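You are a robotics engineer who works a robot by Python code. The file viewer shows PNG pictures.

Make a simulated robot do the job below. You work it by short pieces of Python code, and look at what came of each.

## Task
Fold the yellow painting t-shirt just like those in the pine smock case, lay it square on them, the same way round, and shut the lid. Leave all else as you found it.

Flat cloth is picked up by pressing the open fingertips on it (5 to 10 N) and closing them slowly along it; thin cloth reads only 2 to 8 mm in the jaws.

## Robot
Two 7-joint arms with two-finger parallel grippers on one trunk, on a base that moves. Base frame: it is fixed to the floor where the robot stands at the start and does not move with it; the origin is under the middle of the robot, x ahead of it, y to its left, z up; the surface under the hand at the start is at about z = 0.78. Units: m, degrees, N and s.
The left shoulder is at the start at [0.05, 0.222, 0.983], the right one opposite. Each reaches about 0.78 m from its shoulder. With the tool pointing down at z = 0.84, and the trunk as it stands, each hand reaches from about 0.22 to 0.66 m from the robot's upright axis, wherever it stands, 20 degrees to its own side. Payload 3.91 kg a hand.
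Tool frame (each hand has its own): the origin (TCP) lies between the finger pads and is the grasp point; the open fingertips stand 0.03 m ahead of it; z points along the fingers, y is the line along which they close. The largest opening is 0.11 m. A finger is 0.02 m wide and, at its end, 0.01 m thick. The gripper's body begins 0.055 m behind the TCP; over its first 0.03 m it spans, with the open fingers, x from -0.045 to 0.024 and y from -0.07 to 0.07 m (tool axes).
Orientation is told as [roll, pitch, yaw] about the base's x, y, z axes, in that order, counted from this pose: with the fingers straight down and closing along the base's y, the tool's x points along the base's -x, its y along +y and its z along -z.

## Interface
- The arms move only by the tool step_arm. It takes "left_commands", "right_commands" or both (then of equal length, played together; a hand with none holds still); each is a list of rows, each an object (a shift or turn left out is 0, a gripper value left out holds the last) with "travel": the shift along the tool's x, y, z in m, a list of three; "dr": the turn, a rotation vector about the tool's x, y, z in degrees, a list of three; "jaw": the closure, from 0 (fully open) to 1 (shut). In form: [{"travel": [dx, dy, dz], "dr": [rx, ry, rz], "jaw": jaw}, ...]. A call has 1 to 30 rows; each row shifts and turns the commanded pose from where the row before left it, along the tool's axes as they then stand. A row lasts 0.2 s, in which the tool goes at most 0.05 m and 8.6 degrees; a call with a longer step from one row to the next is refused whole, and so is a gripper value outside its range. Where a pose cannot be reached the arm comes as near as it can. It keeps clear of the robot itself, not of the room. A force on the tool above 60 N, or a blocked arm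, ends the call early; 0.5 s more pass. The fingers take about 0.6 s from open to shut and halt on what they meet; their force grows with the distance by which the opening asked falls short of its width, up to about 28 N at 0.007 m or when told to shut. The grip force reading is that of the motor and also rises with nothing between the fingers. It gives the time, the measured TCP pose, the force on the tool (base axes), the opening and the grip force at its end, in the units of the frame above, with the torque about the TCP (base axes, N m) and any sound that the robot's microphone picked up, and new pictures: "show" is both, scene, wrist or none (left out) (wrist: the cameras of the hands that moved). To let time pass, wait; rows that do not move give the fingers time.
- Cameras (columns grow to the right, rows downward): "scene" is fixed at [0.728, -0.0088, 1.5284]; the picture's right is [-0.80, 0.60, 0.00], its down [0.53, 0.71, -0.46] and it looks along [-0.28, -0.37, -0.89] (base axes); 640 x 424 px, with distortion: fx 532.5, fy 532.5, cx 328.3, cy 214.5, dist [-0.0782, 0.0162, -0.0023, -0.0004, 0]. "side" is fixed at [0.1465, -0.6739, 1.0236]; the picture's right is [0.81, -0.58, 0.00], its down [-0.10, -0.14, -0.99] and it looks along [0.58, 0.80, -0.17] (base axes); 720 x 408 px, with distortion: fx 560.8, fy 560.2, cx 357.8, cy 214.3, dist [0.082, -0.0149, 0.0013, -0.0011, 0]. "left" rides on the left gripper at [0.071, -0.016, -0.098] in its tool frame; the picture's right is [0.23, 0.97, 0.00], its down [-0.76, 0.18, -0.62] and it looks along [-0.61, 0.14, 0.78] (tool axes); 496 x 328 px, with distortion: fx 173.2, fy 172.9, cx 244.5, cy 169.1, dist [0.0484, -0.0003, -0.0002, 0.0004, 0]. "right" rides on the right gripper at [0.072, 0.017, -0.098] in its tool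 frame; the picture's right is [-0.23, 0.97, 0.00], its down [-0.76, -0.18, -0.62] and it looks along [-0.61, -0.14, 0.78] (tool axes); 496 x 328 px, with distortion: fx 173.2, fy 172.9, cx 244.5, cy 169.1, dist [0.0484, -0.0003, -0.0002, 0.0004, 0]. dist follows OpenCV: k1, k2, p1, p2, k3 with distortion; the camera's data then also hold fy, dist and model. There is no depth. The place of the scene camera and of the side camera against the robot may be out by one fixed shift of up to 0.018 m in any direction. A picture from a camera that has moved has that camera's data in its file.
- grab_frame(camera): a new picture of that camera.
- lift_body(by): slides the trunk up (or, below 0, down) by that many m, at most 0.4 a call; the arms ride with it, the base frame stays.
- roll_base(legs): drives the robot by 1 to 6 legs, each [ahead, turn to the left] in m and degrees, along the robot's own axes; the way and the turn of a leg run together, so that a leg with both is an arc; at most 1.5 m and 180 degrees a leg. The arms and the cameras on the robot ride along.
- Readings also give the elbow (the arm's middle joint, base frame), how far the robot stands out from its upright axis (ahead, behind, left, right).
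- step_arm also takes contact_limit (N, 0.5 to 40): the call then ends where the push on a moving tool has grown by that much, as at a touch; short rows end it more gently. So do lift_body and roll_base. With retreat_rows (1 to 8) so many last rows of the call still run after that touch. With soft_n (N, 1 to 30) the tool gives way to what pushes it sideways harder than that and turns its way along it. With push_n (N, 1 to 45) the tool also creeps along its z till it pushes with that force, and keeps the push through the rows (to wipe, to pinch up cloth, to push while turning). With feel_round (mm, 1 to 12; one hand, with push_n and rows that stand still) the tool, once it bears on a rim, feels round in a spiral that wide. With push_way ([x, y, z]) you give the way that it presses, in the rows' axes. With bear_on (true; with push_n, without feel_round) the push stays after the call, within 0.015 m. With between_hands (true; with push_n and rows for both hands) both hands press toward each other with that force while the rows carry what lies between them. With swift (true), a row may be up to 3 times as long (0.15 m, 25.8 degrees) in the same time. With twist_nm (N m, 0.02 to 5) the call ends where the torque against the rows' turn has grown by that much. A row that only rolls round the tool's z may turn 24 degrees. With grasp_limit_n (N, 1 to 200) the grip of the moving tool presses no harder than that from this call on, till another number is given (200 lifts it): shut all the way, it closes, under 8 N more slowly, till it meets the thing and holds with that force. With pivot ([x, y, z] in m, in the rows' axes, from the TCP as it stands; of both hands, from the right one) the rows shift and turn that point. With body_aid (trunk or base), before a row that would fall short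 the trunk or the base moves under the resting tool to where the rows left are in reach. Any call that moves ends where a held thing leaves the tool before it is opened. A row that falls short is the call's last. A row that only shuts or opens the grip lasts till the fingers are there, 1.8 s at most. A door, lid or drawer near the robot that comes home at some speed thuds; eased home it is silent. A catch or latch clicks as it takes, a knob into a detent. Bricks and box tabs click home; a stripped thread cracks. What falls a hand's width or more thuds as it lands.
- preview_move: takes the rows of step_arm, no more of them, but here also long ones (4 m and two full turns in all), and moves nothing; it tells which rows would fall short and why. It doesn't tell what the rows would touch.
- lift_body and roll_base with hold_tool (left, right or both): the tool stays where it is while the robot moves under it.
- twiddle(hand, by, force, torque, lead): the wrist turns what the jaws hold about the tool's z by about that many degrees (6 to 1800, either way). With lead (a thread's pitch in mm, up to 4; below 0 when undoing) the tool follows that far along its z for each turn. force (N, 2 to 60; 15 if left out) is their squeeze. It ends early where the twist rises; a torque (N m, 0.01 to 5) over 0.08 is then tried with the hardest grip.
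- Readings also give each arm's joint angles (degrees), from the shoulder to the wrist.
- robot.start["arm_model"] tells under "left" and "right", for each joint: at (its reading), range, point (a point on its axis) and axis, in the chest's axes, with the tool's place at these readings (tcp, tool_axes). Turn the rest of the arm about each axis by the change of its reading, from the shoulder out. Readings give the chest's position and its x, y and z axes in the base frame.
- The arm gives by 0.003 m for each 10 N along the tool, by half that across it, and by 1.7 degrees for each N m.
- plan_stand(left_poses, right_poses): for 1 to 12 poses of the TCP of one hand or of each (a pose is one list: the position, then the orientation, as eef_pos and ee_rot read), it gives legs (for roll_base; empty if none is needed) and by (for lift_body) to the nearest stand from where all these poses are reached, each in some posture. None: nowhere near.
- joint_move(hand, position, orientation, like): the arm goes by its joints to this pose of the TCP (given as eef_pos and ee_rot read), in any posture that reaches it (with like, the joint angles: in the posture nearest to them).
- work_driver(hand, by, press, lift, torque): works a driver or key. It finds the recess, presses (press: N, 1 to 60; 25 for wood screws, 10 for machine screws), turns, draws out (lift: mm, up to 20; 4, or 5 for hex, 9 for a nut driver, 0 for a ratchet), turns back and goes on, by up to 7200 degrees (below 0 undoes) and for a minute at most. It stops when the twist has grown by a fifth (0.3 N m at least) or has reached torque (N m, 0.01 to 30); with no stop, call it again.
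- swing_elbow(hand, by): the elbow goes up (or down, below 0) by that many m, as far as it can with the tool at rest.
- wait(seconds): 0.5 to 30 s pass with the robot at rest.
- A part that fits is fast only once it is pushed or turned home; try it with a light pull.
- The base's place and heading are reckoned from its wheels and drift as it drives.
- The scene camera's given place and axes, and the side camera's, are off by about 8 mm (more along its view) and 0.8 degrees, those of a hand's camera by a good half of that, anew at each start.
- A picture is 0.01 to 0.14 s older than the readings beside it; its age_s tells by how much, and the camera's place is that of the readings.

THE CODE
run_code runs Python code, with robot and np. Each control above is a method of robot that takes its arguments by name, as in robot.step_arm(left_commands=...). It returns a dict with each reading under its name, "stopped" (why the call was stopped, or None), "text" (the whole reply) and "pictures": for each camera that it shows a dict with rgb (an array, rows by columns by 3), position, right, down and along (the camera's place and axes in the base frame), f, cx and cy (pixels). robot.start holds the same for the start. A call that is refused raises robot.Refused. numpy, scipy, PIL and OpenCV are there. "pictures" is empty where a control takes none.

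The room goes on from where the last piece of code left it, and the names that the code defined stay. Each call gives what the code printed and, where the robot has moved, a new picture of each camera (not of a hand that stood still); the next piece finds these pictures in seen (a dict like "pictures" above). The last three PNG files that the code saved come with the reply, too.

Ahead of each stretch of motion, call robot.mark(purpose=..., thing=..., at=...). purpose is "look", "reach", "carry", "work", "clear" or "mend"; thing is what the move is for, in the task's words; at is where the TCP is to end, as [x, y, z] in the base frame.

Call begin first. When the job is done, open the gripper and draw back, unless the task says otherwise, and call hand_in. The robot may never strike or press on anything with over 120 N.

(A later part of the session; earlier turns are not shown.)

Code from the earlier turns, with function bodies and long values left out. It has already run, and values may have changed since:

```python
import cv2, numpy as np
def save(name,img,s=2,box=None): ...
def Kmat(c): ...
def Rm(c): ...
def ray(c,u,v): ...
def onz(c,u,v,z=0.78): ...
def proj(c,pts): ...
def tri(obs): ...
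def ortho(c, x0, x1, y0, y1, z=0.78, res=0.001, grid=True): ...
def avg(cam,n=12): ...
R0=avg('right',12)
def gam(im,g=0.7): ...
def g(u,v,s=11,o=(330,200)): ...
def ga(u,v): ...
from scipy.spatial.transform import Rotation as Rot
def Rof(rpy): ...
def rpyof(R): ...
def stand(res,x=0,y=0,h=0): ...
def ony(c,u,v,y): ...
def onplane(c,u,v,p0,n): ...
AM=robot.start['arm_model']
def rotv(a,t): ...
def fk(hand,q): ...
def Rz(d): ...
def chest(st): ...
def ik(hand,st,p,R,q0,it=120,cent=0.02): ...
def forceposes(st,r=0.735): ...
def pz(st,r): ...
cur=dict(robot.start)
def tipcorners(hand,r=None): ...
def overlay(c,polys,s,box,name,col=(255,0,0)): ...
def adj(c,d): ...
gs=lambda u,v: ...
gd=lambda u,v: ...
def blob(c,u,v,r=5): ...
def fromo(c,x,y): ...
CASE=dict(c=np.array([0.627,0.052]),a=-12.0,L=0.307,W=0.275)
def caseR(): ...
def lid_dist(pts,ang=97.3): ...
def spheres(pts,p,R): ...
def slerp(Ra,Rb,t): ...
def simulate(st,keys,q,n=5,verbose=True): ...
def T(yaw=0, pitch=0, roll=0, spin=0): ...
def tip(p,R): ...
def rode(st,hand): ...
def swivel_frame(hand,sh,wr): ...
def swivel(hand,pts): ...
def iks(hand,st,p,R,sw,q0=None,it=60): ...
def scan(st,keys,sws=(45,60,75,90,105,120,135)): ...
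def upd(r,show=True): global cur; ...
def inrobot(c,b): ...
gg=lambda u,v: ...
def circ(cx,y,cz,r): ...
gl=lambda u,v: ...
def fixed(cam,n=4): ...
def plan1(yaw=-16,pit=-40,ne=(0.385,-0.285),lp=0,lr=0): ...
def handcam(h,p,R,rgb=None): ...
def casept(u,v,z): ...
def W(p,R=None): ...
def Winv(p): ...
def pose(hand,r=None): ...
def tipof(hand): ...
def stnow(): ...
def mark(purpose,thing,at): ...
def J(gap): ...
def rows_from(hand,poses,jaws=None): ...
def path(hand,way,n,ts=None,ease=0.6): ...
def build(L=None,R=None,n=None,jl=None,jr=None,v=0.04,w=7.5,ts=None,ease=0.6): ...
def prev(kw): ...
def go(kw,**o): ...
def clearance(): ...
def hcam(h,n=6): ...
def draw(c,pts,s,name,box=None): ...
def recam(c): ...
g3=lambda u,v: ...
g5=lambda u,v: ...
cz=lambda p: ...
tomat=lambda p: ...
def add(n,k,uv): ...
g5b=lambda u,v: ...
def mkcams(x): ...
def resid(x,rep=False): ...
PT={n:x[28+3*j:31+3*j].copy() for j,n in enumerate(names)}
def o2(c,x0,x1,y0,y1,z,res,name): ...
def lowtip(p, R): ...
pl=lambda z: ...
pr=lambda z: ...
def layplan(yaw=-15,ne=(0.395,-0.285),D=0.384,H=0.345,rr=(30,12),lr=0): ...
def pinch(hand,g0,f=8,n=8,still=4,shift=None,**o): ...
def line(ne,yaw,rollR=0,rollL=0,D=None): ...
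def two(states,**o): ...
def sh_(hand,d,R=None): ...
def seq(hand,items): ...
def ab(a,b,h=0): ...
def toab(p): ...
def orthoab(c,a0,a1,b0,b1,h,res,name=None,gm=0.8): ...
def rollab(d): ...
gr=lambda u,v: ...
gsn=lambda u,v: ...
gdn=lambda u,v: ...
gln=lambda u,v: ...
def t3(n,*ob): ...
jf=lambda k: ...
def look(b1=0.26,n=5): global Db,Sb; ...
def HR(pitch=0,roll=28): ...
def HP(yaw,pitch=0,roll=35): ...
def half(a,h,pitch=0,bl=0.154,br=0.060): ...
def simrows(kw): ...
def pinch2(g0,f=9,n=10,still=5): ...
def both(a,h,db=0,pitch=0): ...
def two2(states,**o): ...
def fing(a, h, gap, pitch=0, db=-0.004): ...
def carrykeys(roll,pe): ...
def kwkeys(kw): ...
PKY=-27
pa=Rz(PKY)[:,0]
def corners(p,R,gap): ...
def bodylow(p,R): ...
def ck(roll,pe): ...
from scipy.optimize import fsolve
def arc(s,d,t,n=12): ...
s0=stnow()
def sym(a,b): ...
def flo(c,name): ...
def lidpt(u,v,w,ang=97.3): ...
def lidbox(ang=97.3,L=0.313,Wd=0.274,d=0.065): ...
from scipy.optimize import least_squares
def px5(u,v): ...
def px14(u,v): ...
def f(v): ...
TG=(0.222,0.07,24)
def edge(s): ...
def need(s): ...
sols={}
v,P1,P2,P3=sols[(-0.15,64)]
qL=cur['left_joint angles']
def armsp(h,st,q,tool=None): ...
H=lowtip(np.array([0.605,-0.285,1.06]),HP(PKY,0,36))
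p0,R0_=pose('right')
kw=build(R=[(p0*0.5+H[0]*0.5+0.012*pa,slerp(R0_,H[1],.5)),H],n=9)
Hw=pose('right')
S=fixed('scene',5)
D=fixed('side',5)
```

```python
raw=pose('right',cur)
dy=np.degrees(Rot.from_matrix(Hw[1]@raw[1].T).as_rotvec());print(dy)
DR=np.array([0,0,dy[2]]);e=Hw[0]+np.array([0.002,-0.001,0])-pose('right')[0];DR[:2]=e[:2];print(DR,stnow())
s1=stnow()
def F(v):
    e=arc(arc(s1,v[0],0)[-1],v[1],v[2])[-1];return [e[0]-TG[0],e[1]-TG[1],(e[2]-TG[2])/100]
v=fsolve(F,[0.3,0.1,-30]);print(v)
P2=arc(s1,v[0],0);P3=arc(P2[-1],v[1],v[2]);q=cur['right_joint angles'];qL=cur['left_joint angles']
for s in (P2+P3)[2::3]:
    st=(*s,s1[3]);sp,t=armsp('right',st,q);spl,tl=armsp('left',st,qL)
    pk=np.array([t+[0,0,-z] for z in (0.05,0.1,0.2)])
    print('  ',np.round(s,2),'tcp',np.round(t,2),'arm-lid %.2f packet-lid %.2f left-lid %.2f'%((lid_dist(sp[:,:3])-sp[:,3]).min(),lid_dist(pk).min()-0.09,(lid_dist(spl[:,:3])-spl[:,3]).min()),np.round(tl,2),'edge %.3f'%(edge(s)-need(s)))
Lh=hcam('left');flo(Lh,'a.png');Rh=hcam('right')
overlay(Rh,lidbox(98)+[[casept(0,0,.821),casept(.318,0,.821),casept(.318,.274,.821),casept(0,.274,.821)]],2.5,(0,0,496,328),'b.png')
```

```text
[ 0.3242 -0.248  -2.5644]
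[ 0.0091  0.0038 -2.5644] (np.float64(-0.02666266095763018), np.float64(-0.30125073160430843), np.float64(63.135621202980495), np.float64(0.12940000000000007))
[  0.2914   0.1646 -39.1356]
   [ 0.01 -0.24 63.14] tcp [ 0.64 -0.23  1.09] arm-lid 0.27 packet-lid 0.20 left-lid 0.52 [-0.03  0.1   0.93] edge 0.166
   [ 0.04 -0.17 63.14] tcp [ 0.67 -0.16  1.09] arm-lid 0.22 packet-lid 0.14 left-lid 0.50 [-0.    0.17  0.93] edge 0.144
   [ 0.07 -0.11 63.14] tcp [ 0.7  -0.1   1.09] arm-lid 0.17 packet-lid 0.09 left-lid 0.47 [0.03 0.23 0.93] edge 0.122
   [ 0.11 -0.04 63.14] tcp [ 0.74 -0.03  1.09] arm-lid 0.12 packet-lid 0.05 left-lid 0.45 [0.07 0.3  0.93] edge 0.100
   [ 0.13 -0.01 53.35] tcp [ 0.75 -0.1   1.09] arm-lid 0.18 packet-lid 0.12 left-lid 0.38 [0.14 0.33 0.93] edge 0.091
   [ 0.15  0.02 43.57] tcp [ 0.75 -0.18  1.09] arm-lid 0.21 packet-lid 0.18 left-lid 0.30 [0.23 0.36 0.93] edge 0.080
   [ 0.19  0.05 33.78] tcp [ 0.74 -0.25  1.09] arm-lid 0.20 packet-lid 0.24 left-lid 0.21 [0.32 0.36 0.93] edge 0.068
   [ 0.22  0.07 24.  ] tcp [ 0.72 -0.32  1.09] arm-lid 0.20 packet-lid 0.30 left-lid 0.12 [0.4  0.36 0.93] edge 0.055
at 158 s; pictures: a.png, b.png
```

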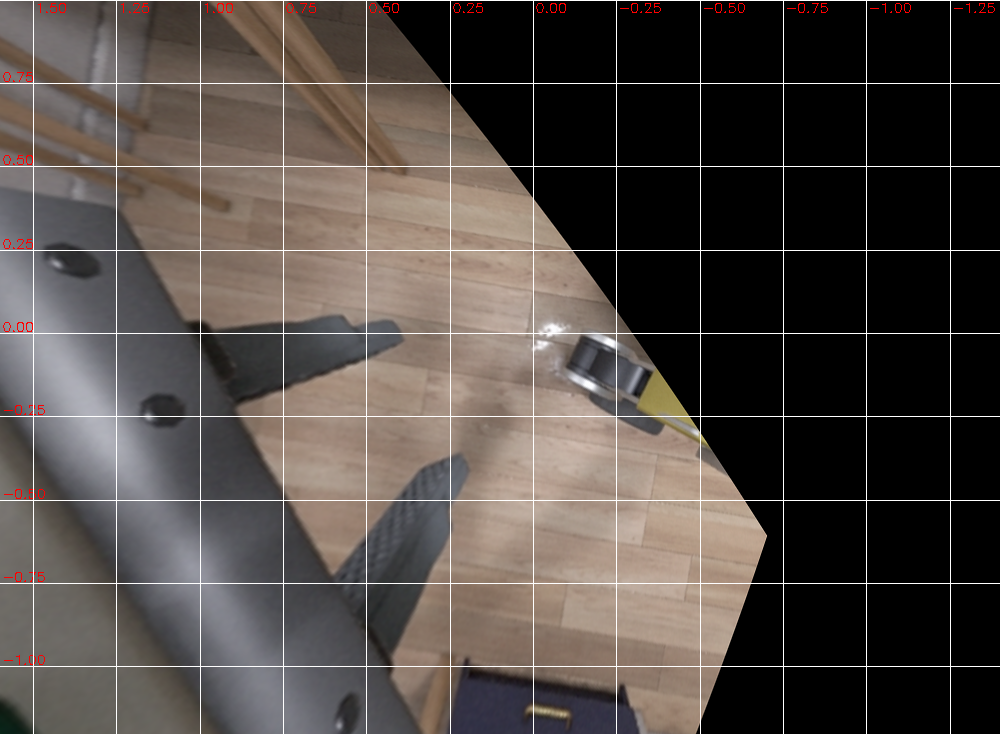

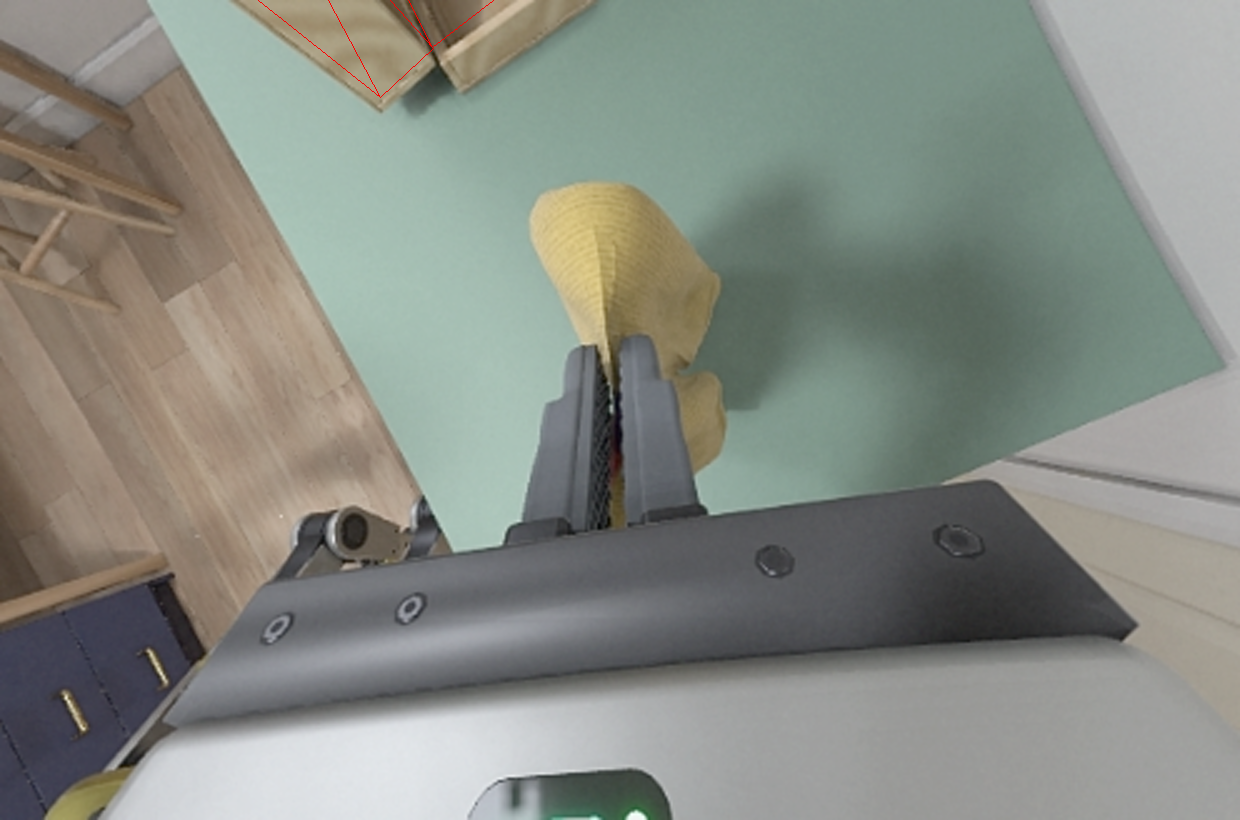

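```python
mark('carry','yellow painting t-shirt',[0.72,-0.32,1.09])
r=upd(robot.roll_base(legs=[[0.29,0],[0.165,-39]]))
print(stnow())
S=fixed('scene',5);D=fixed('side',5);Rh=hcam('right');Lh=hcam('left')
overlay(S,list(tipcorners('right')),4,(50,40,330,330),'a.png');overlay(D,list(tipcorners('right'))+list(tipcorners('left')),2,(0,0,720,408),'b.png')
overlay(Rh,lidbox(98)+[[casept(0,0,.821),casept(.318,0,.821),casept(.318,.274,.821),casept(0,.274,.821)]],2.5,(0,0,496,328),'c.png')
```

```text
t 162.1 stopped None base [0.2001, 0.08, 26.1] chest [0.1975, 0.0799, 1.1124] out [0.34, 0.29, 0.55, 0.62]
  left [0.3699, 0.3729, 0.9345] [-6.8, 7.9, 76.3] F [-2.1, -1.1, 0.0] gap 0.0496 gf 0.1 el [0.143, 0.599, 1.127] q [97, 68, -96, 141, -84, 79, -57]
  right [0.7051, -0.294, 1.0889] [-0.3, 35.6, -154.2] F [-0.9, 1.2, -1.8] gap 0.006 gf 7.3 el [0.386, -0.388, 1.062] q [122, 113, -82, 106, -87, 94, -7]
  > stops so far: 1
(np.float64(0.20659683985506863), np.float64(0.08377551496816861), np.float64(23.535621202980497), np.float64(0.12940000000000007))
at 165 s; pictures: scene, right, left, side, a.png, b.png, c.png
```

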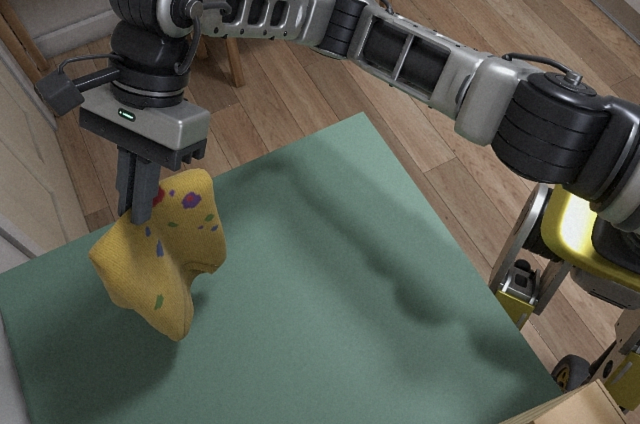

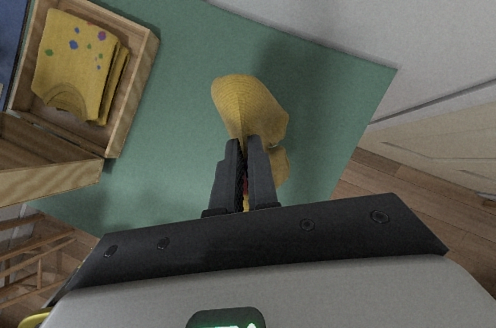

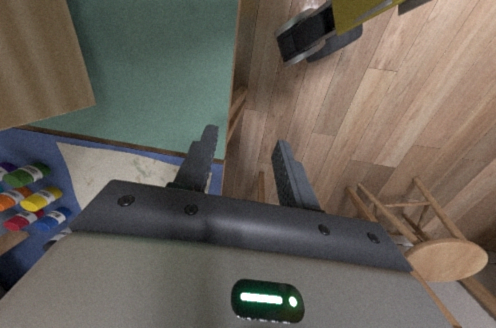

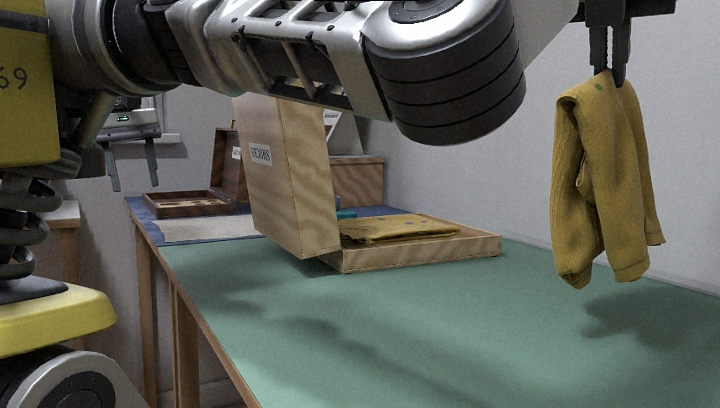

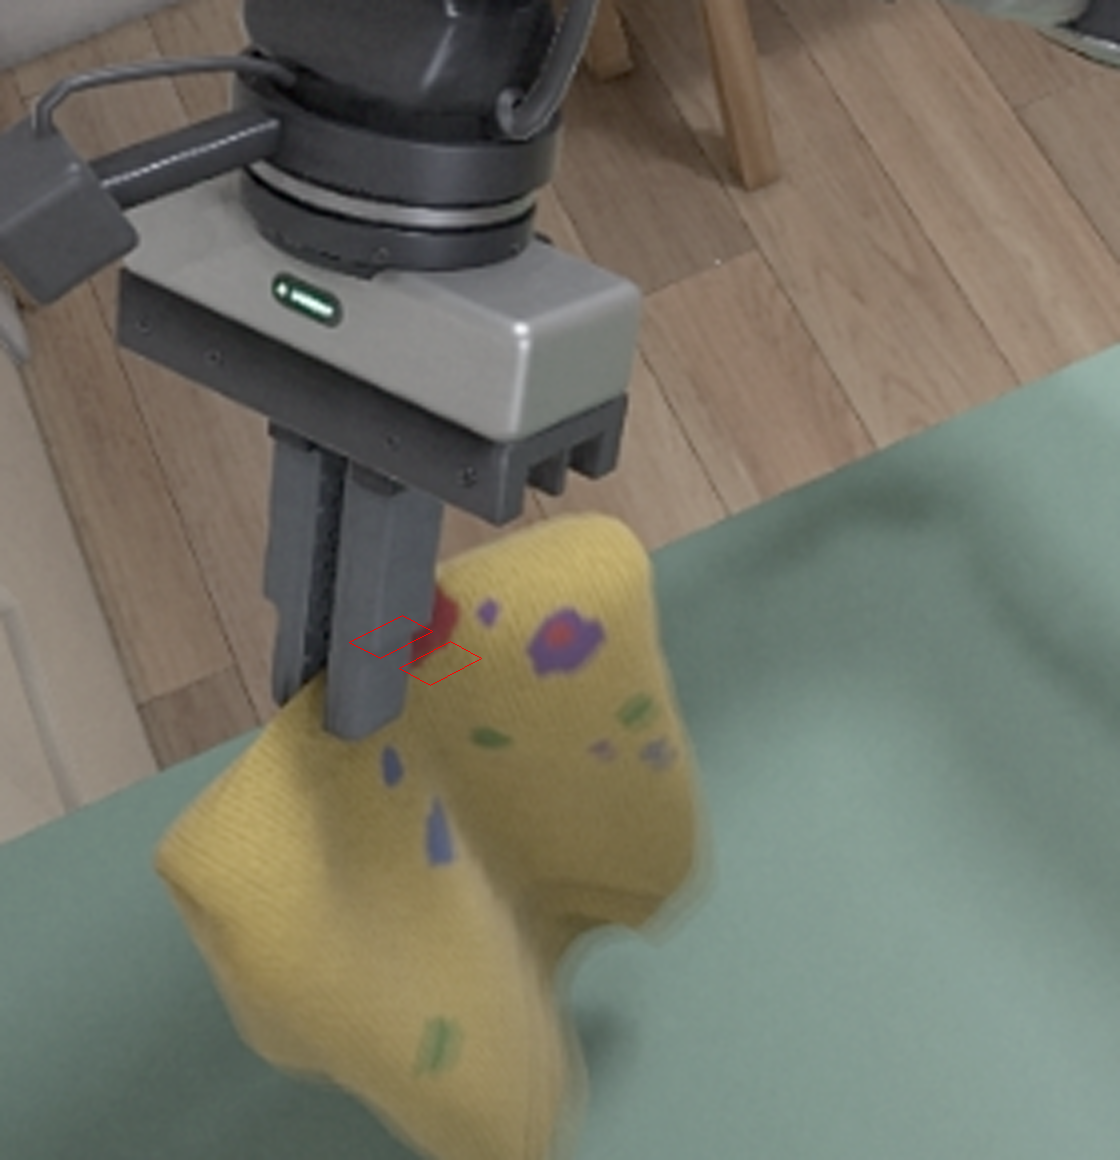

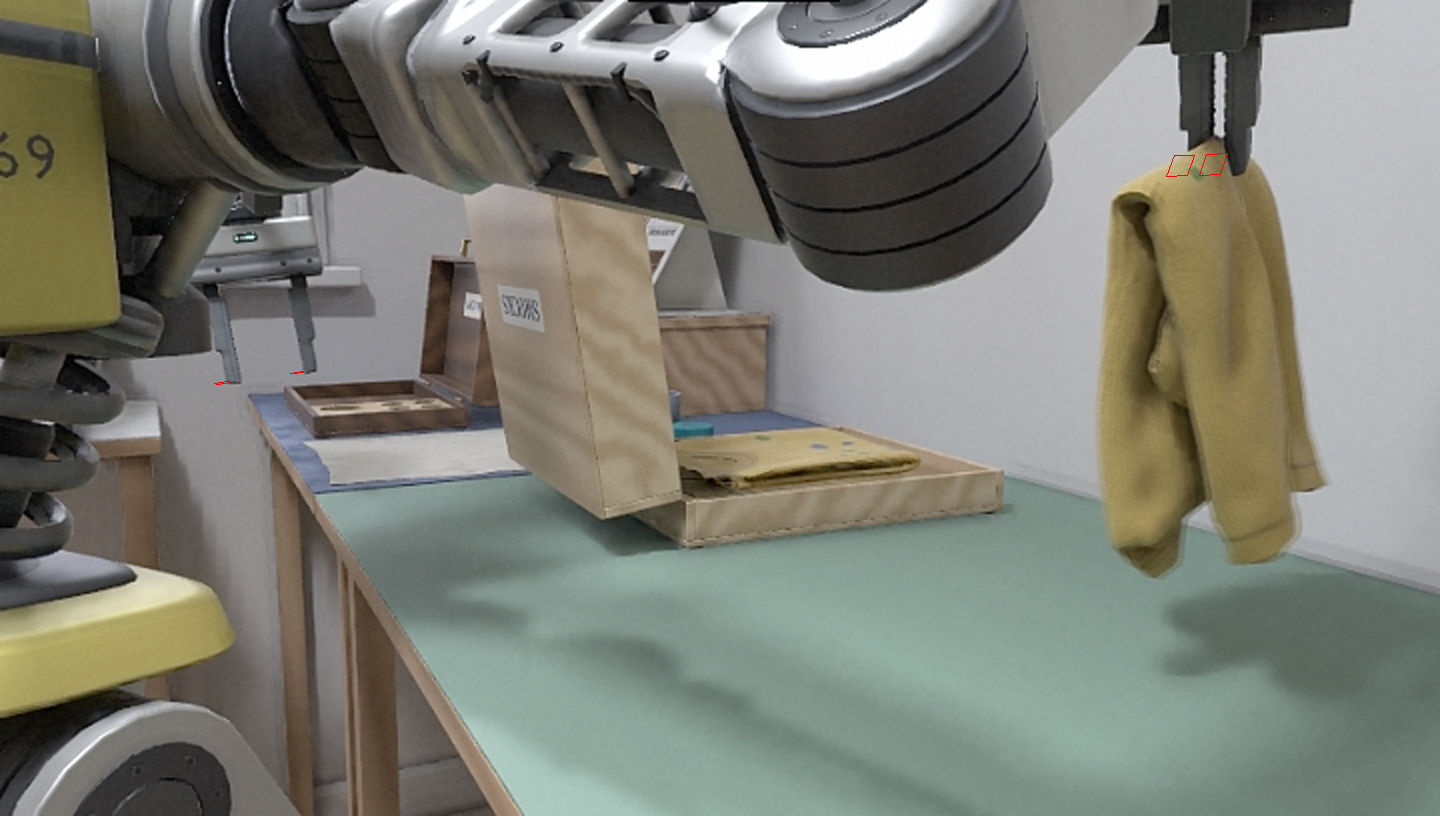

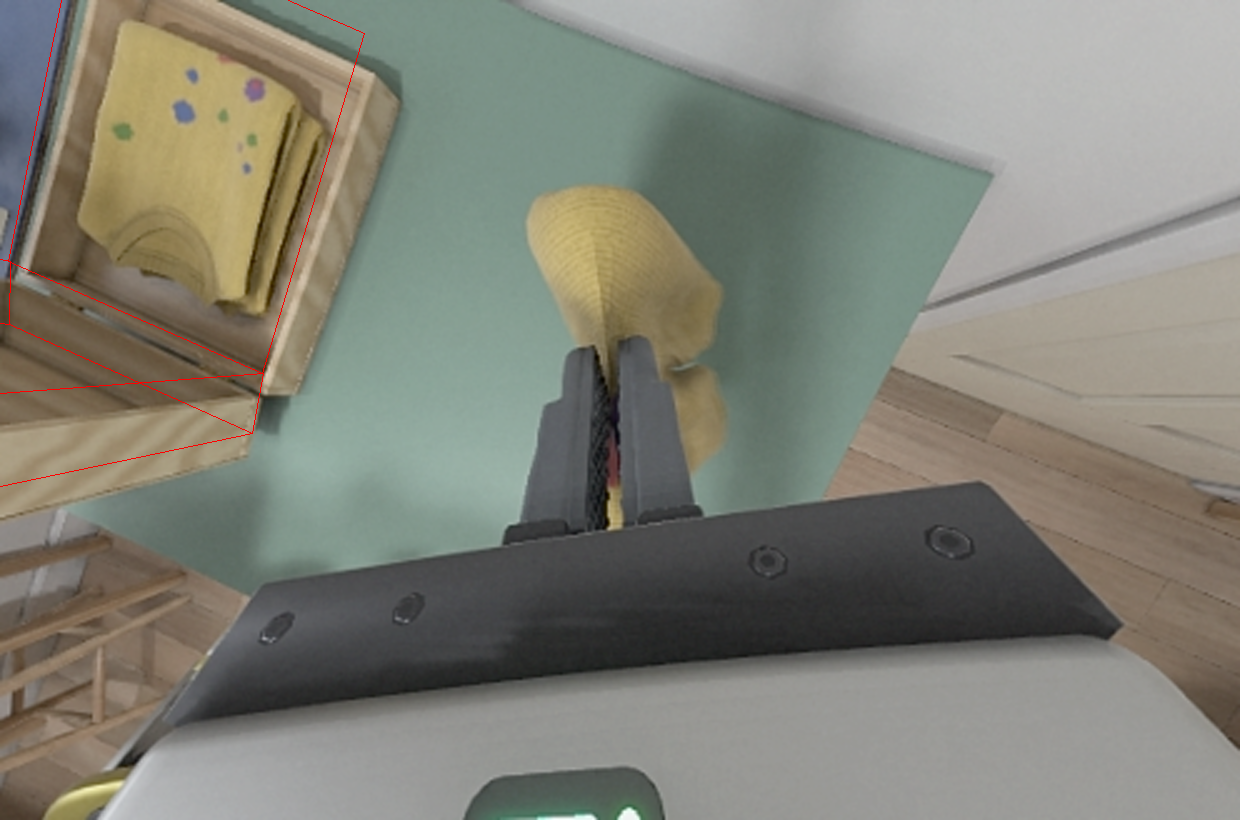

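```python
DR0=DR.copy()
tR=tipcorners('right').reshape(-1,3).mean(0);tL=tipcorners('left').reshape(-1,3).mean(0)
oS=proj(S,tR)[0]+[-19.8,15];oD=proj(D,tR)[0]+[14,0];oL=proj(D,tL)[0]+[5.9,0]
def f(v):
    global DR
    DR=np.array(v);a=tipcorners('right').reshape(-1,3).mean(0);b=tipcorners('left').reshape(-1,3).mean(0)
    return np.r_[proj(S,a)[0]-oS,proj(D,a)[0]-oD,(proj(D,b)[0]-oL)*1.5]
o=least_squares(f,DR0,x_scale=[0.01,0.01,1]);DR=o.x;print(DR,np.round(o.fun,1),stnow())
Rh=hcam('right',3);Lh=hcam('left',3)
box=[[casept(0,0,.821),casept(.318,0,.821),casept(.318,.274,.821),casept(0,.274,.821)]]
dots=lambda ps,r=0.003:[[p+r*np.array([np.cos(t),np.sin(t),0]) for t in np.arange(0,6.28,0.8)] for p in ps]
overlay(Rh,lidbox(98)+box+dots([PT[k] for k in ('pA','pB','pC','pD','pE','pG','pP')]),5,(0,0,200,220),'a.png')
overlay(Rh,list(tipcorners('right')),6,(180,100,320,230),'b.png')
overlay(Lh,lidbox(98)+list(tipcorners('left')),2.5,(0,0,496,328),'c.png')
```

```text
[ 0.0242 -0.0086 -1.0517] [-1.3 -0.9 -1.4  0.9  0.   0.2] (np.float64(0.22172379386657), np.float64(0.0713519382882147), np.float64(25.0483154379945), np.float64(0.12940000000000007))
at 165 s; pictures: a.png, b.png, c.png
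```

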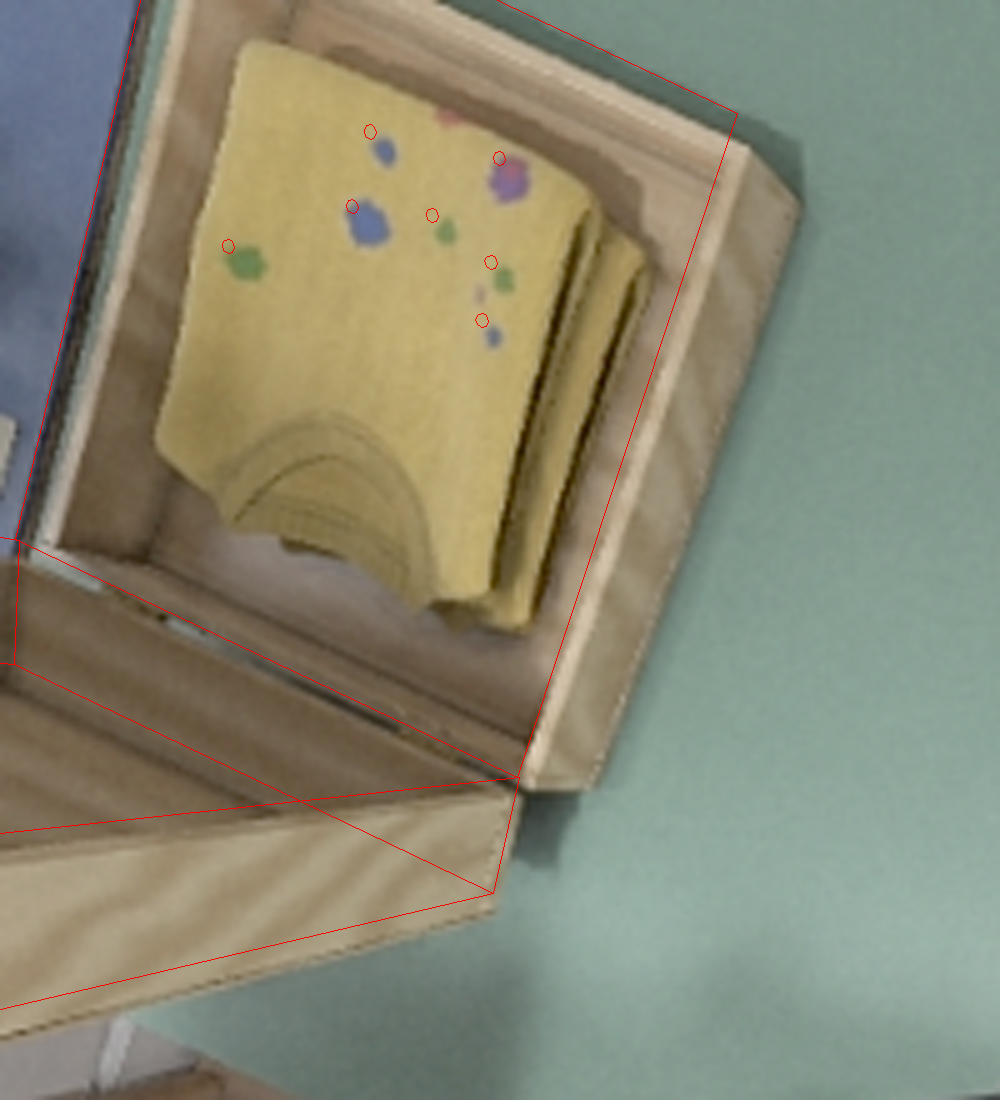

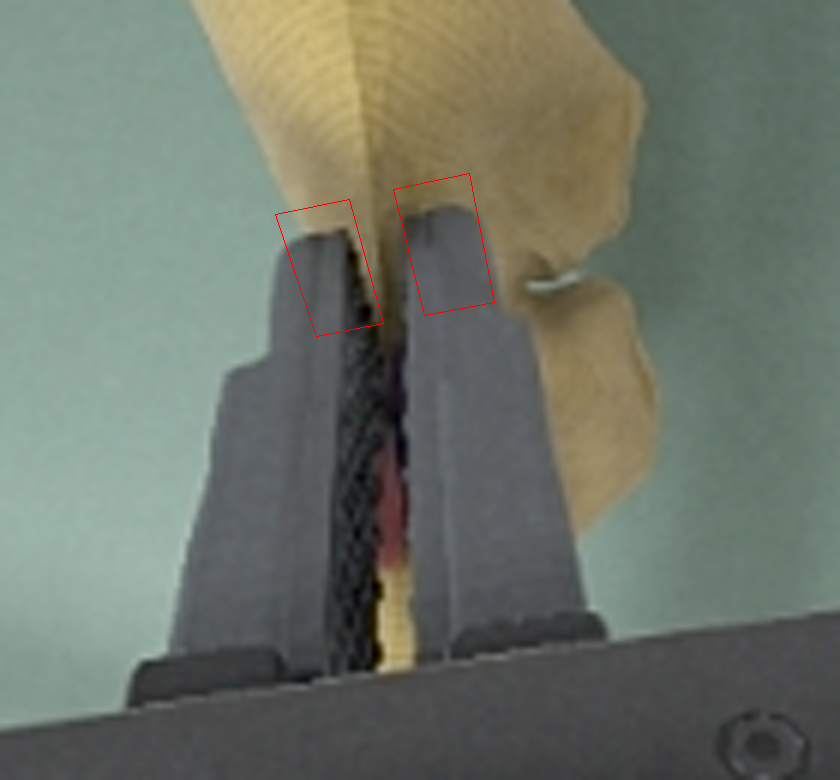

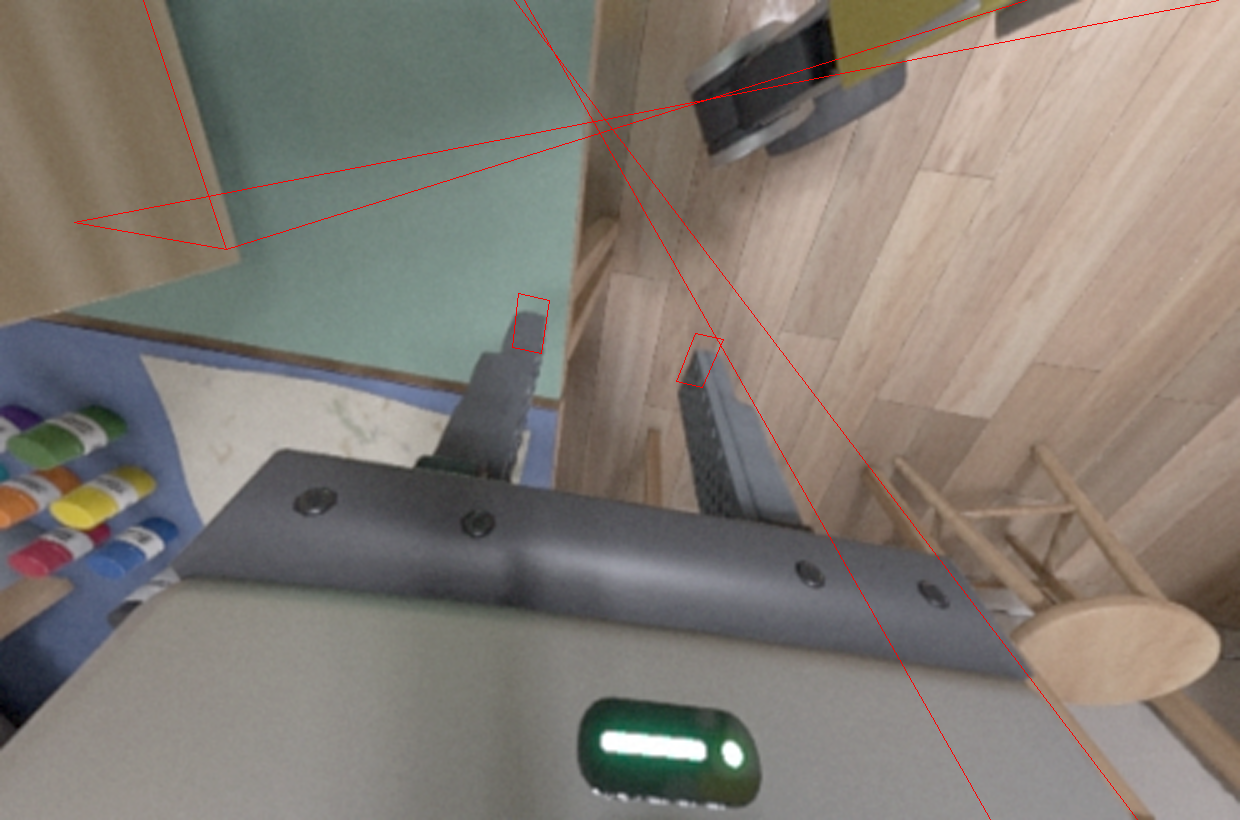

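```python
def q5(u,v): return ((u+.5)/5-.5,(v+.5)/5-.5)
obs={'pA':(245,263),'pB':(368,224),'pC':(385,152),'pD':(446,232),'pE':(504,280),'pG':(493,337),'pP':(510,179),'cNR':(535,790),'cFR':(752,145)}
for k,uv in obs.items():
    p=onz(Rh,*q5(*uv),PT[k][2]);print(k,p,np.round(p-PT[k],4))
for k,uv,z in (('pileFL',(245,38),0.828),('pileFR',(592,195),0.83),('pileNL',(155,440),0.828),('pileNR',(492,595),0.83),('neckL',(228,530),.826),('neckR',(425,608),.826),('cNL',(30,555),.821)):
    print(k,onz(Rh,*q5(*uv),z))
p=onz(Lh,240/2.5,261/2.5,lidpt(0,0.274,0.069,98)[2]);print(p,p-lidpt(0,0.274,0.069,98))
g_=robot.grab_frame(camera='right');print({k:v for k,v in g_['pictures']['right'].items() if k!='rgb'});print(R0['f'],R0['cx'],R0['cy'])
o2(Rh,0.55,1.05,-0.06,0.40,0.828,0.0005,'a.png')
```

```text
pA [0.8351 0.2189 0.8282] [-0.0054 -0.0087  0.    ]
pB [0.8661 0.1678 0.8239] [-0.0057 -0.0084  0.    ]
pC [0.8971 0.1618 0.8248] [-0.0068 -0.0079  0.    ]
pD [0.8707 0.1293 0.8248] [-0.0056 -0.0076  0.    ]
pE [0.8551 0.0934 0.8302] [-0.0061 -0.0073  0.    ]
pG [0.8302 0.0945 0.8308] [-0.006  -0.0063  0.    ]
pP [0.8984 0.1011 0.8256] [-0.0073 -0.0062  0.    ]
cNR [0.6314 0.0512 0.821 ] [-0.0037 -0.0103  0.    ]
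cFR [ 0.9373 -0.0033  0.8203] [-0.0059 -0.0069  0.    ]
pileFL [0.9268 0.227  0.828 ]
pileFR [0.8981 0.0577 0.83  ]
pileNL [0.7475 0.255  0.828 ]
pileNR [0.718 0.079 0.83 ]
neckL [0.7154 0.2175 0.826 ]
neckR [0.7037 0.1152 0.826 ]
cNL [0.6783 0.3231 0.821 ]
[0.616  0.349  0.8104] [-0.0008  0.0056  0.    ]
{'position': array([ 0.7154, -0.3102,  1.213 ]), 'right': array([ 0.259 , -0.9563, -0.1357]), 'down': array([-0.9611, -0.2691,  0.0623]), 'along': array([-0.0961,  0.1142, -0.9888]), 'f': 173.2, 'cx': 244.5, 'cy': 169.1, 'fy': 172.9, 'dist': array([ 0.0484, -0.0003, -0.0002,  0.0004,  0.    ]), 'model': 'radial', 'age_s': 0.025}
173.2 244.5 169.1
at 165 s; pictures: a.png
```

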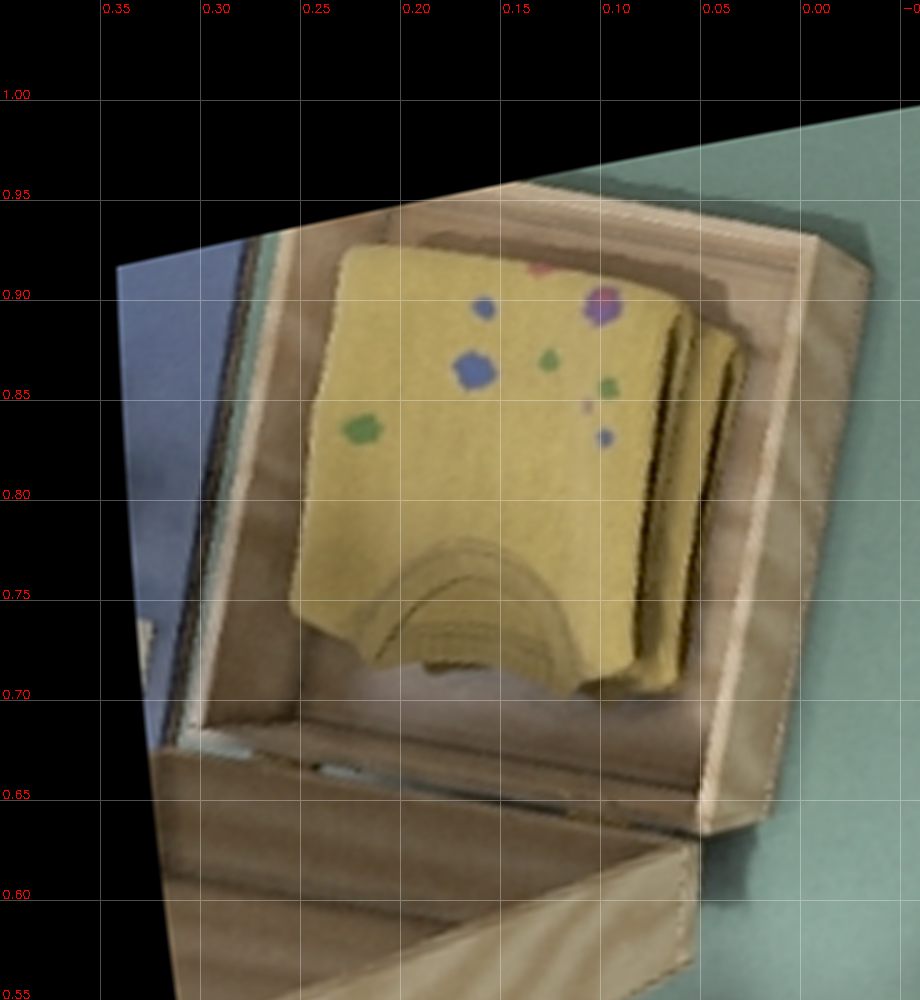

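```python
D=fixed('side',2);S=fixed('scene',2)
p,R=pose('right');wa=R[:,1]*np.sign(R[:,1]@Rz(-65)[:,0]);wb=np.cross([0,0,1],wa);tp=tipof('right')-0.01*R[:,0]*np.sign(R[2,0]);print(tp,wa)
def onb(c,u,v,b):
    d=ray(c,u,v);o=np.array(c['position']);t=(b-(o-tp)@wb)/(d@wb);q=o+t*d-tp;return np.round([q@wa,q@wb,q[2]],3)
for nm,(u,v),b in (('tips',(1222,172),0.0),('hem near in',(1228,560),-0.06),('hem near out',(1298,540),-0.06),('hem near low',(1262,563),-0.06),('hem far',(1325,487),0.07),('collar near',(1160,577),-0.06),('collar near out',(1112,545),-0.06),('fold near',(1130,195),-0.08)):
    print(nm,onb(D,u/2,v/2,b))
save('a.png',gam(D['rgb']),4,(520,30,700,310));save('b.png',gam(S['rgb']),4,(60,130,260,360))
```

```text
[ 0.7308 -0.3078  1.0587] [ 0.4214 -0.9069 -0.0043]
tips [0.002 0.    0.002]
hem near in [ 0.026 -0.06  -0.195]
hem near out [ 0.056 -0.06  -0.18 ]
hem near low [ 0.041 -0.06  -0.194]
hem far [ 0.063  0.07  -0.177]
collar near [-0.005 -0.06  -0.209]
collar near out [-0.03  -0.06  -0.196]
fold near [-0.03  -0.08  -0.012]
at 165 s; pictures: a.png, b.png
```

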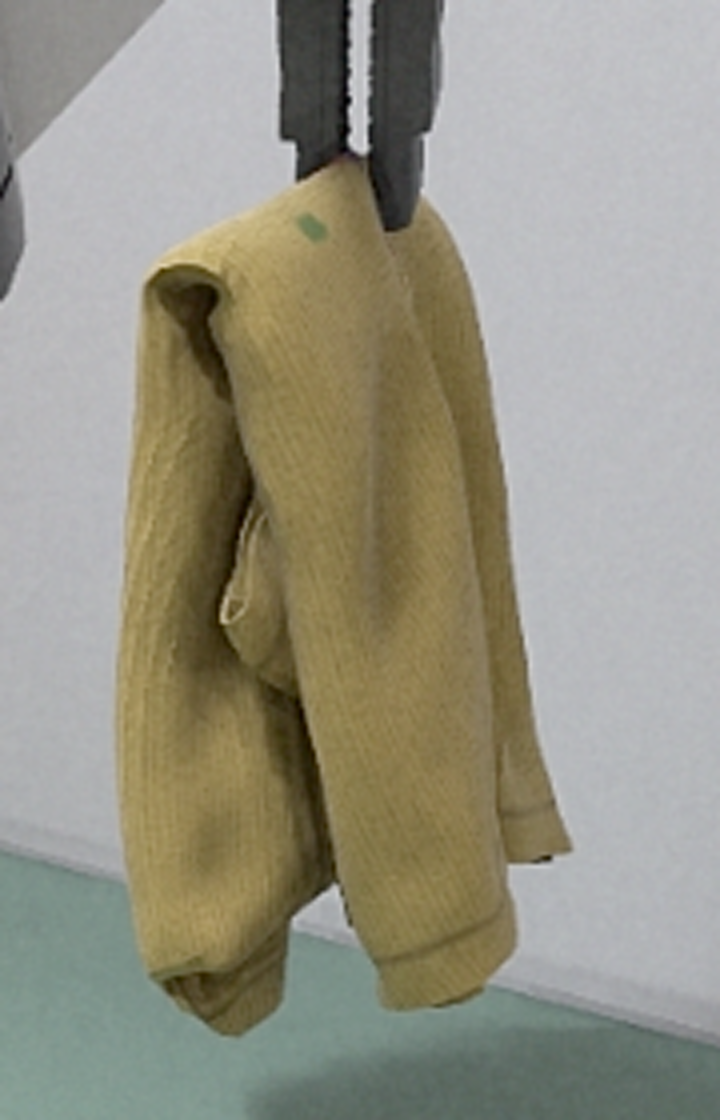

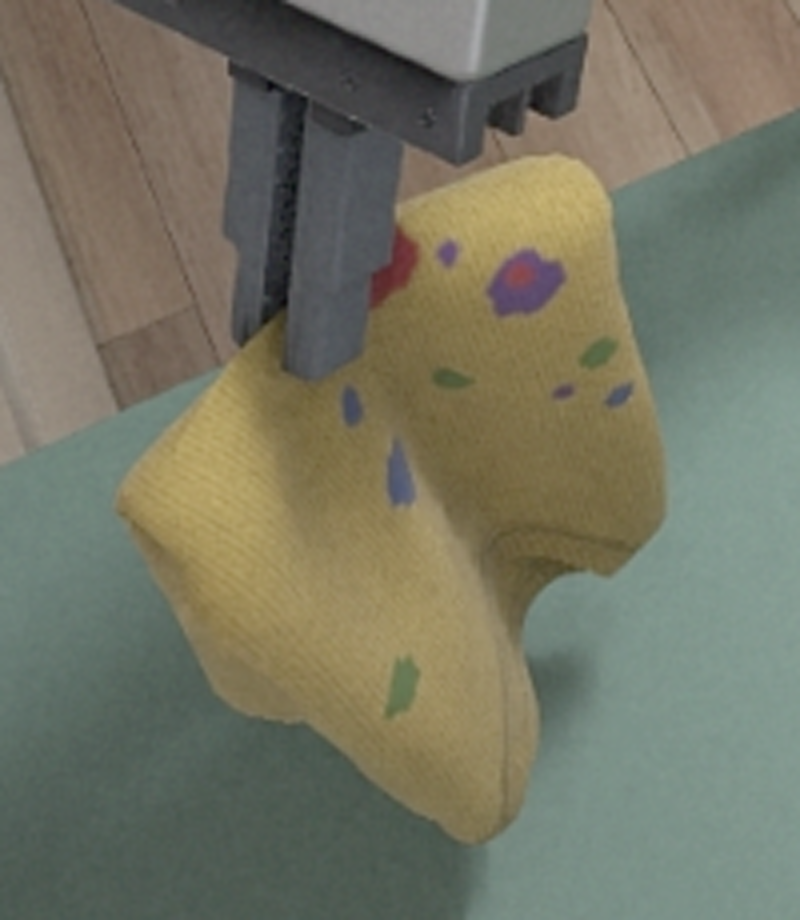

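```python
CASE['c']=np.array([0.633,0.053]);PY=-8.5;ax=Rz(PY)[:,0];ay=Rz(PY)[:,1];PF=np.array([0.915,0.144,0.83])
def LP(s,h,pitch,b=0.0,roll=36,yaw=None): return lowtip(PF-s*ax+b*ay+[0,0,h],HP(PY if yaw is None else yaw,pitch,roll))
def gpts(p,R,gap=0.006):
    P_=[[x,y,z] for x in (-0.045,-0.01,0.024) for y in (-0.07,0,0.07) for z in (-0.055,-0.085,-0.11)]
    P_+=[[x,s*(gap/2+t),z] for x in (-0.01,0.01) for s in (-1,1) for t,z in ((0.01,0.03),(0.016,0.005),(0.016,-0.05))]
    P_+=[[0.072+x,0.017+y,-0.098+z] for x in (-0.02,0.025) for y in (-0.02,0.02) for z in (-0.025,0.015)]
    return p+np.array(P_)@R.T
def chk(keys,gap=0.006,ang=98,n=4,q=None):
    q=np.array(cur['right_joint angles'] if q is None else q,float);st=stnow();pv=None
    for nm,(p,R) in keys:
        w=[9,9,0,999]
        for t in (np.linspace(0,1,n+1)[1:] if pv else [1]):
            pp,RR=(p,R) if pv is None else (pv[0]+(p-pv[0])*t,slerp(pv[1],R,t))
            q,e,ea,pts=ik('right',st,pp,RR,q);sp=spheres(pts,pp,RR)[:15];rg=np.array(AM['right']['range'])
            w=[min(w[0],lid_dist(gpts(pp,RR,gap),ang).min()),min(w[1],(lid_dist(sp[:,:3],ang)-sp[:,3]).min()),max(w[2],e+ea*0.003),min(w[3],np.minimum(q-rg[:,0],rg[:,1]-q).min())]
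        pv=(p,R);print('%-6s hand-lid %.3f arm-lid %.3f err %.3f mar %3.0f'%(nm,*w),np.round(q).astype(int),'el',np.round(pts[3],2),'wr',np.round(pts[5],2),'sw %.0f'%swivel('right',pts))
    return q
K=[('now',pose('right')),('w1',LP(0.15,0.235,6,-0.26,yaw=-35)),('w2',LP(0.17,0.235,14,-0.08,yaw=-14)),('above',LP(0.205,0.235,20)),('back',LP(0.265,0.205,28)),('down',LP(0.262,0.175,28)),('a1',LP(0.20,0.178,26)),('a2',LP(0.13,0.155,22)),('a3',LP(0.06,0.095,15)),('rel',LP(0.012,0.025,5))]
q=chk(K)
```

```text
now    hand-lid 0.328 arm-lid 0.190 err 0.000 mar  21 [122 113 -82 106 -87  94  -7] el [ 0.4  -0.4   1.06] wr [ 0.62 -0.36  1.24] sw 125
w1     hand-lid 0.158 arm-lid 0.190 err 0.000 mar  22 [121  93 -92 114 -70  82  -3] el [ 0.49 -0.38  1.11] wr [ 0.67 -0.2   1.25] sw 109
w2     hand-lid 0.078 arm-lid 0.137 err 0.000 mar  32 [113  62 -96  98 -56  71 -11] el [ 0.6  -0.28  1.17] wr [ 0.75 -0.04  1.24] sw 92
above  hand-lid 0.053 arm-lid 0.118 err 0.000 mar  45 [110  48 -95  90 -51  68 -10] el [ 0.63 -0.21  1.18] wr [0.76 0.05 1.24] sw 88
back   hand-lid 0.000 arm-lid 0.066 err 0.000 mar  43 [107  51 -96 101 -48  61  -3] el [ 0.63 -0.22  1.17] wr [0.72 0.05 1.2 ] sw 87
down   hand-lid 0.000 arm-lid 0.065 err 0.000 mar  42 [103  51 -97 102 -50  58  -5] el [ 0.63 -0.22  1.16] wr [0.72 0.05 1.17] sw 86
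a1     hand-lid 0.014 arm-lid 0.079 err 0.000 mar  45 [102  48 -96  88 -48  65 -15] el [ 0.64 -0.21  1.15] wr [0.78 0.04 1.17] sw 87
a2     hand-lid 0.073 arm-lid 0.137 err 0.000 mar  45 [ 98  44 -96  72 -49  70 -27] el [ 0.65 -0.18  1.14] wr [0.84 0.03 1.16] sw 87
a3     hand-lid 0.132 arm-lid 0.145 err 0.000 mar  46 [ 92  37 -96  54 -51  69 -43] el [ 0.66 -0.15  1.12] wr [0.88 0.03 1.1 ] sw 85
rel    hand-lid 0.177 arm-lid 0.127 err 0.000 mar  40 [ 84  32 -96  42 -54  61 -56] el [ 0.66 -0.12  1.08] wr [0.9  0.02 1.04] sw 83
at 165 s; pictures: none, as the robot has not moved
```

```python
def lid_hollow(pts,ang=98):
    q=(np.atleast_2d(pts)-np.r_[CASE['c'],0.82])@caseR();t=np.radians(ang)
    P_=np.stack([q[:,0]*np.cos(t)+q[:,2]*np.sin(t),q[:,1],-q[:,0]*np.sin(t)+q[:,2]*np.cos(t)],1)
    bd=lambda lo,hi: np.linalg.norm(np.maximum(np.maximum(np.array(lo)-P_,P_-np.array(hi)),0),axis=1)
    L,Wd,d,t=0.318,0.274,0.069,0.008
    return np.min([bd([0,0,0],[L,t,d]),bd([0,Wd-t,0],[L,Wd,d]),bd([0,0,0],[t,Wd,d]),bd([L-t,0,0],[L,Wd,d]),bd([0,0,d-t],[L,Wd,d])],0)
def gdense(p,R,gap=0.006):
    P_=[[x,y,z] for x in np.linspace(-0.045,0.024,8) for y in np.linspace(-0.07,0.07,9) for z in np.linspace(-0.055,-0.11,6)]
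    return np.r_[p+np.array(P_)@R.T,gpts(p,R,gap)]
for s in (0.24,0.25,0.26,0.27):
    print(s,[(pt,h,round(float(lid_hollow(gdense(*LP(s,h,pt))).min()),3),round(float(lid_dist(gdense(*LP(s,h,pt)),98).min()),3)) for pt in (28,36,44) for h in (0.21,0.175)])
```

```text
0.24 [(28, 0.21, 0.03, 0.026), (28, 0.175, 0.045, 0.021), (36, 0.21, 0.039, 0.037), (36, 0.175, 0.055, 0.032), (44, 0.21, 0.05, 0.044), (44, 0.175, 0.063, 0.039)]
0.25 [(28, 0.21, 0.021, 0.016), (28, 0.175, 0.036, 0.011), (36, 0.21, 0.029, 0.027), (36, 0.175, 0.047, 0.023), (44, 0.21, 0.04, 0.034), (44, 0.175, 0.056, 0.029)]
0.26 [(28, 0.21, 0.012, 0.006), (28, 0.175, 0.027, 0.001), (36, 0.21, 0.02, 0.017), (36, 0.175, 0.039, 0.013), (44, 0.21, 0.03, 0.024), (44, 0.175, 0.048, 0.019)]
0.27 [(28, 0.21, 0.003, 0.0), (28, 0.175, 0.018, 0.0), (36, 0.21, 0.011, 0.008), (36, 0.175, 0.031, 0.003), (44, 0.21, 0.02, 0.014), (44, 0.175, 0.041, 0.009)]
at 165 s; pictures: none, as the robot has not moved
```

```python
way=[LP(0.15,0.236,8,-0.26,yaw=-37),LP(0.17,0.238,18,-0.08,yaw=-14),LP(0.205,0.232,27)]
kw=build(R=way,n=24,ease=0.85);prev(kw);simrows(kw)
print(max(np.linalg.norm(r['travel']) for r in kw['right_commands']))
mark('carry','yellow painting t-shirt',way[-1][0])
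r=go(kw);clearance()
D=fixed('side',3);Rh=hcam('right',4)
overlay(D,list(tipcorners('right')),4,(260,20,520,290),'a.png');o2(Rh,0.55,1.05,-0.06,0.40,0.828,0.0005,'b.png');save('c.png',gam(Rh['rgb']),2.5)
```

```text
24 rows: every row is in reach
sim {'lid': [0.127, 0.127, 0.127, 0.127, 0.127, 0.127, 0.127, 0.107, 0.094, 0.09, 0.082, 0.076], 'arms': [0.334, 0.334, 0.334, 0.334, 0.334, 0.334, 0.334, 0.334, 0.334, 0.334, 0.329, 0.311]} mar 2.9626377809504163 err 1.7948436371518176e-08
0.028440836845664813
t 170.3 stopped None base [0.2004, 0.0802, 26.0] chest [0.1979, 0.0801, 1.1127] out [0.58, 0.29, 0.55, 0.49]
  left [0.3705, 0.3731, 0.9344] [-6.8, 7.9, 76.3] F [-2.1, -1.4, -0.1] gap 0.0496 gf 0.0 el [0.143, 0.6, 1.127] q [97, 68, -96, 141, -84, 79, -57]
  right [0.6994, 0.1811, 1.0892] [-32.3, 31.9, -115.8] F [-0.2, -0.4, -1.4] gap 0.0045 gf 28.2 el [0.618, -0.188, 1.17] q [105, 47, -92, 86, -46, 71, -11]
  > right joints allow a turn about the tool's z of: [210.0, -170.0]
  > stops so far: 1
  left tip [0.4025 0.3565 0.9049] swivel 88 lid 0.127
  right tip [0.7171 0.1825 1.0677] swivel 90 lid 0.076
  arms 0.307
at 171 s; pictures: scene, right, side, a.png, b.png, c.png
```

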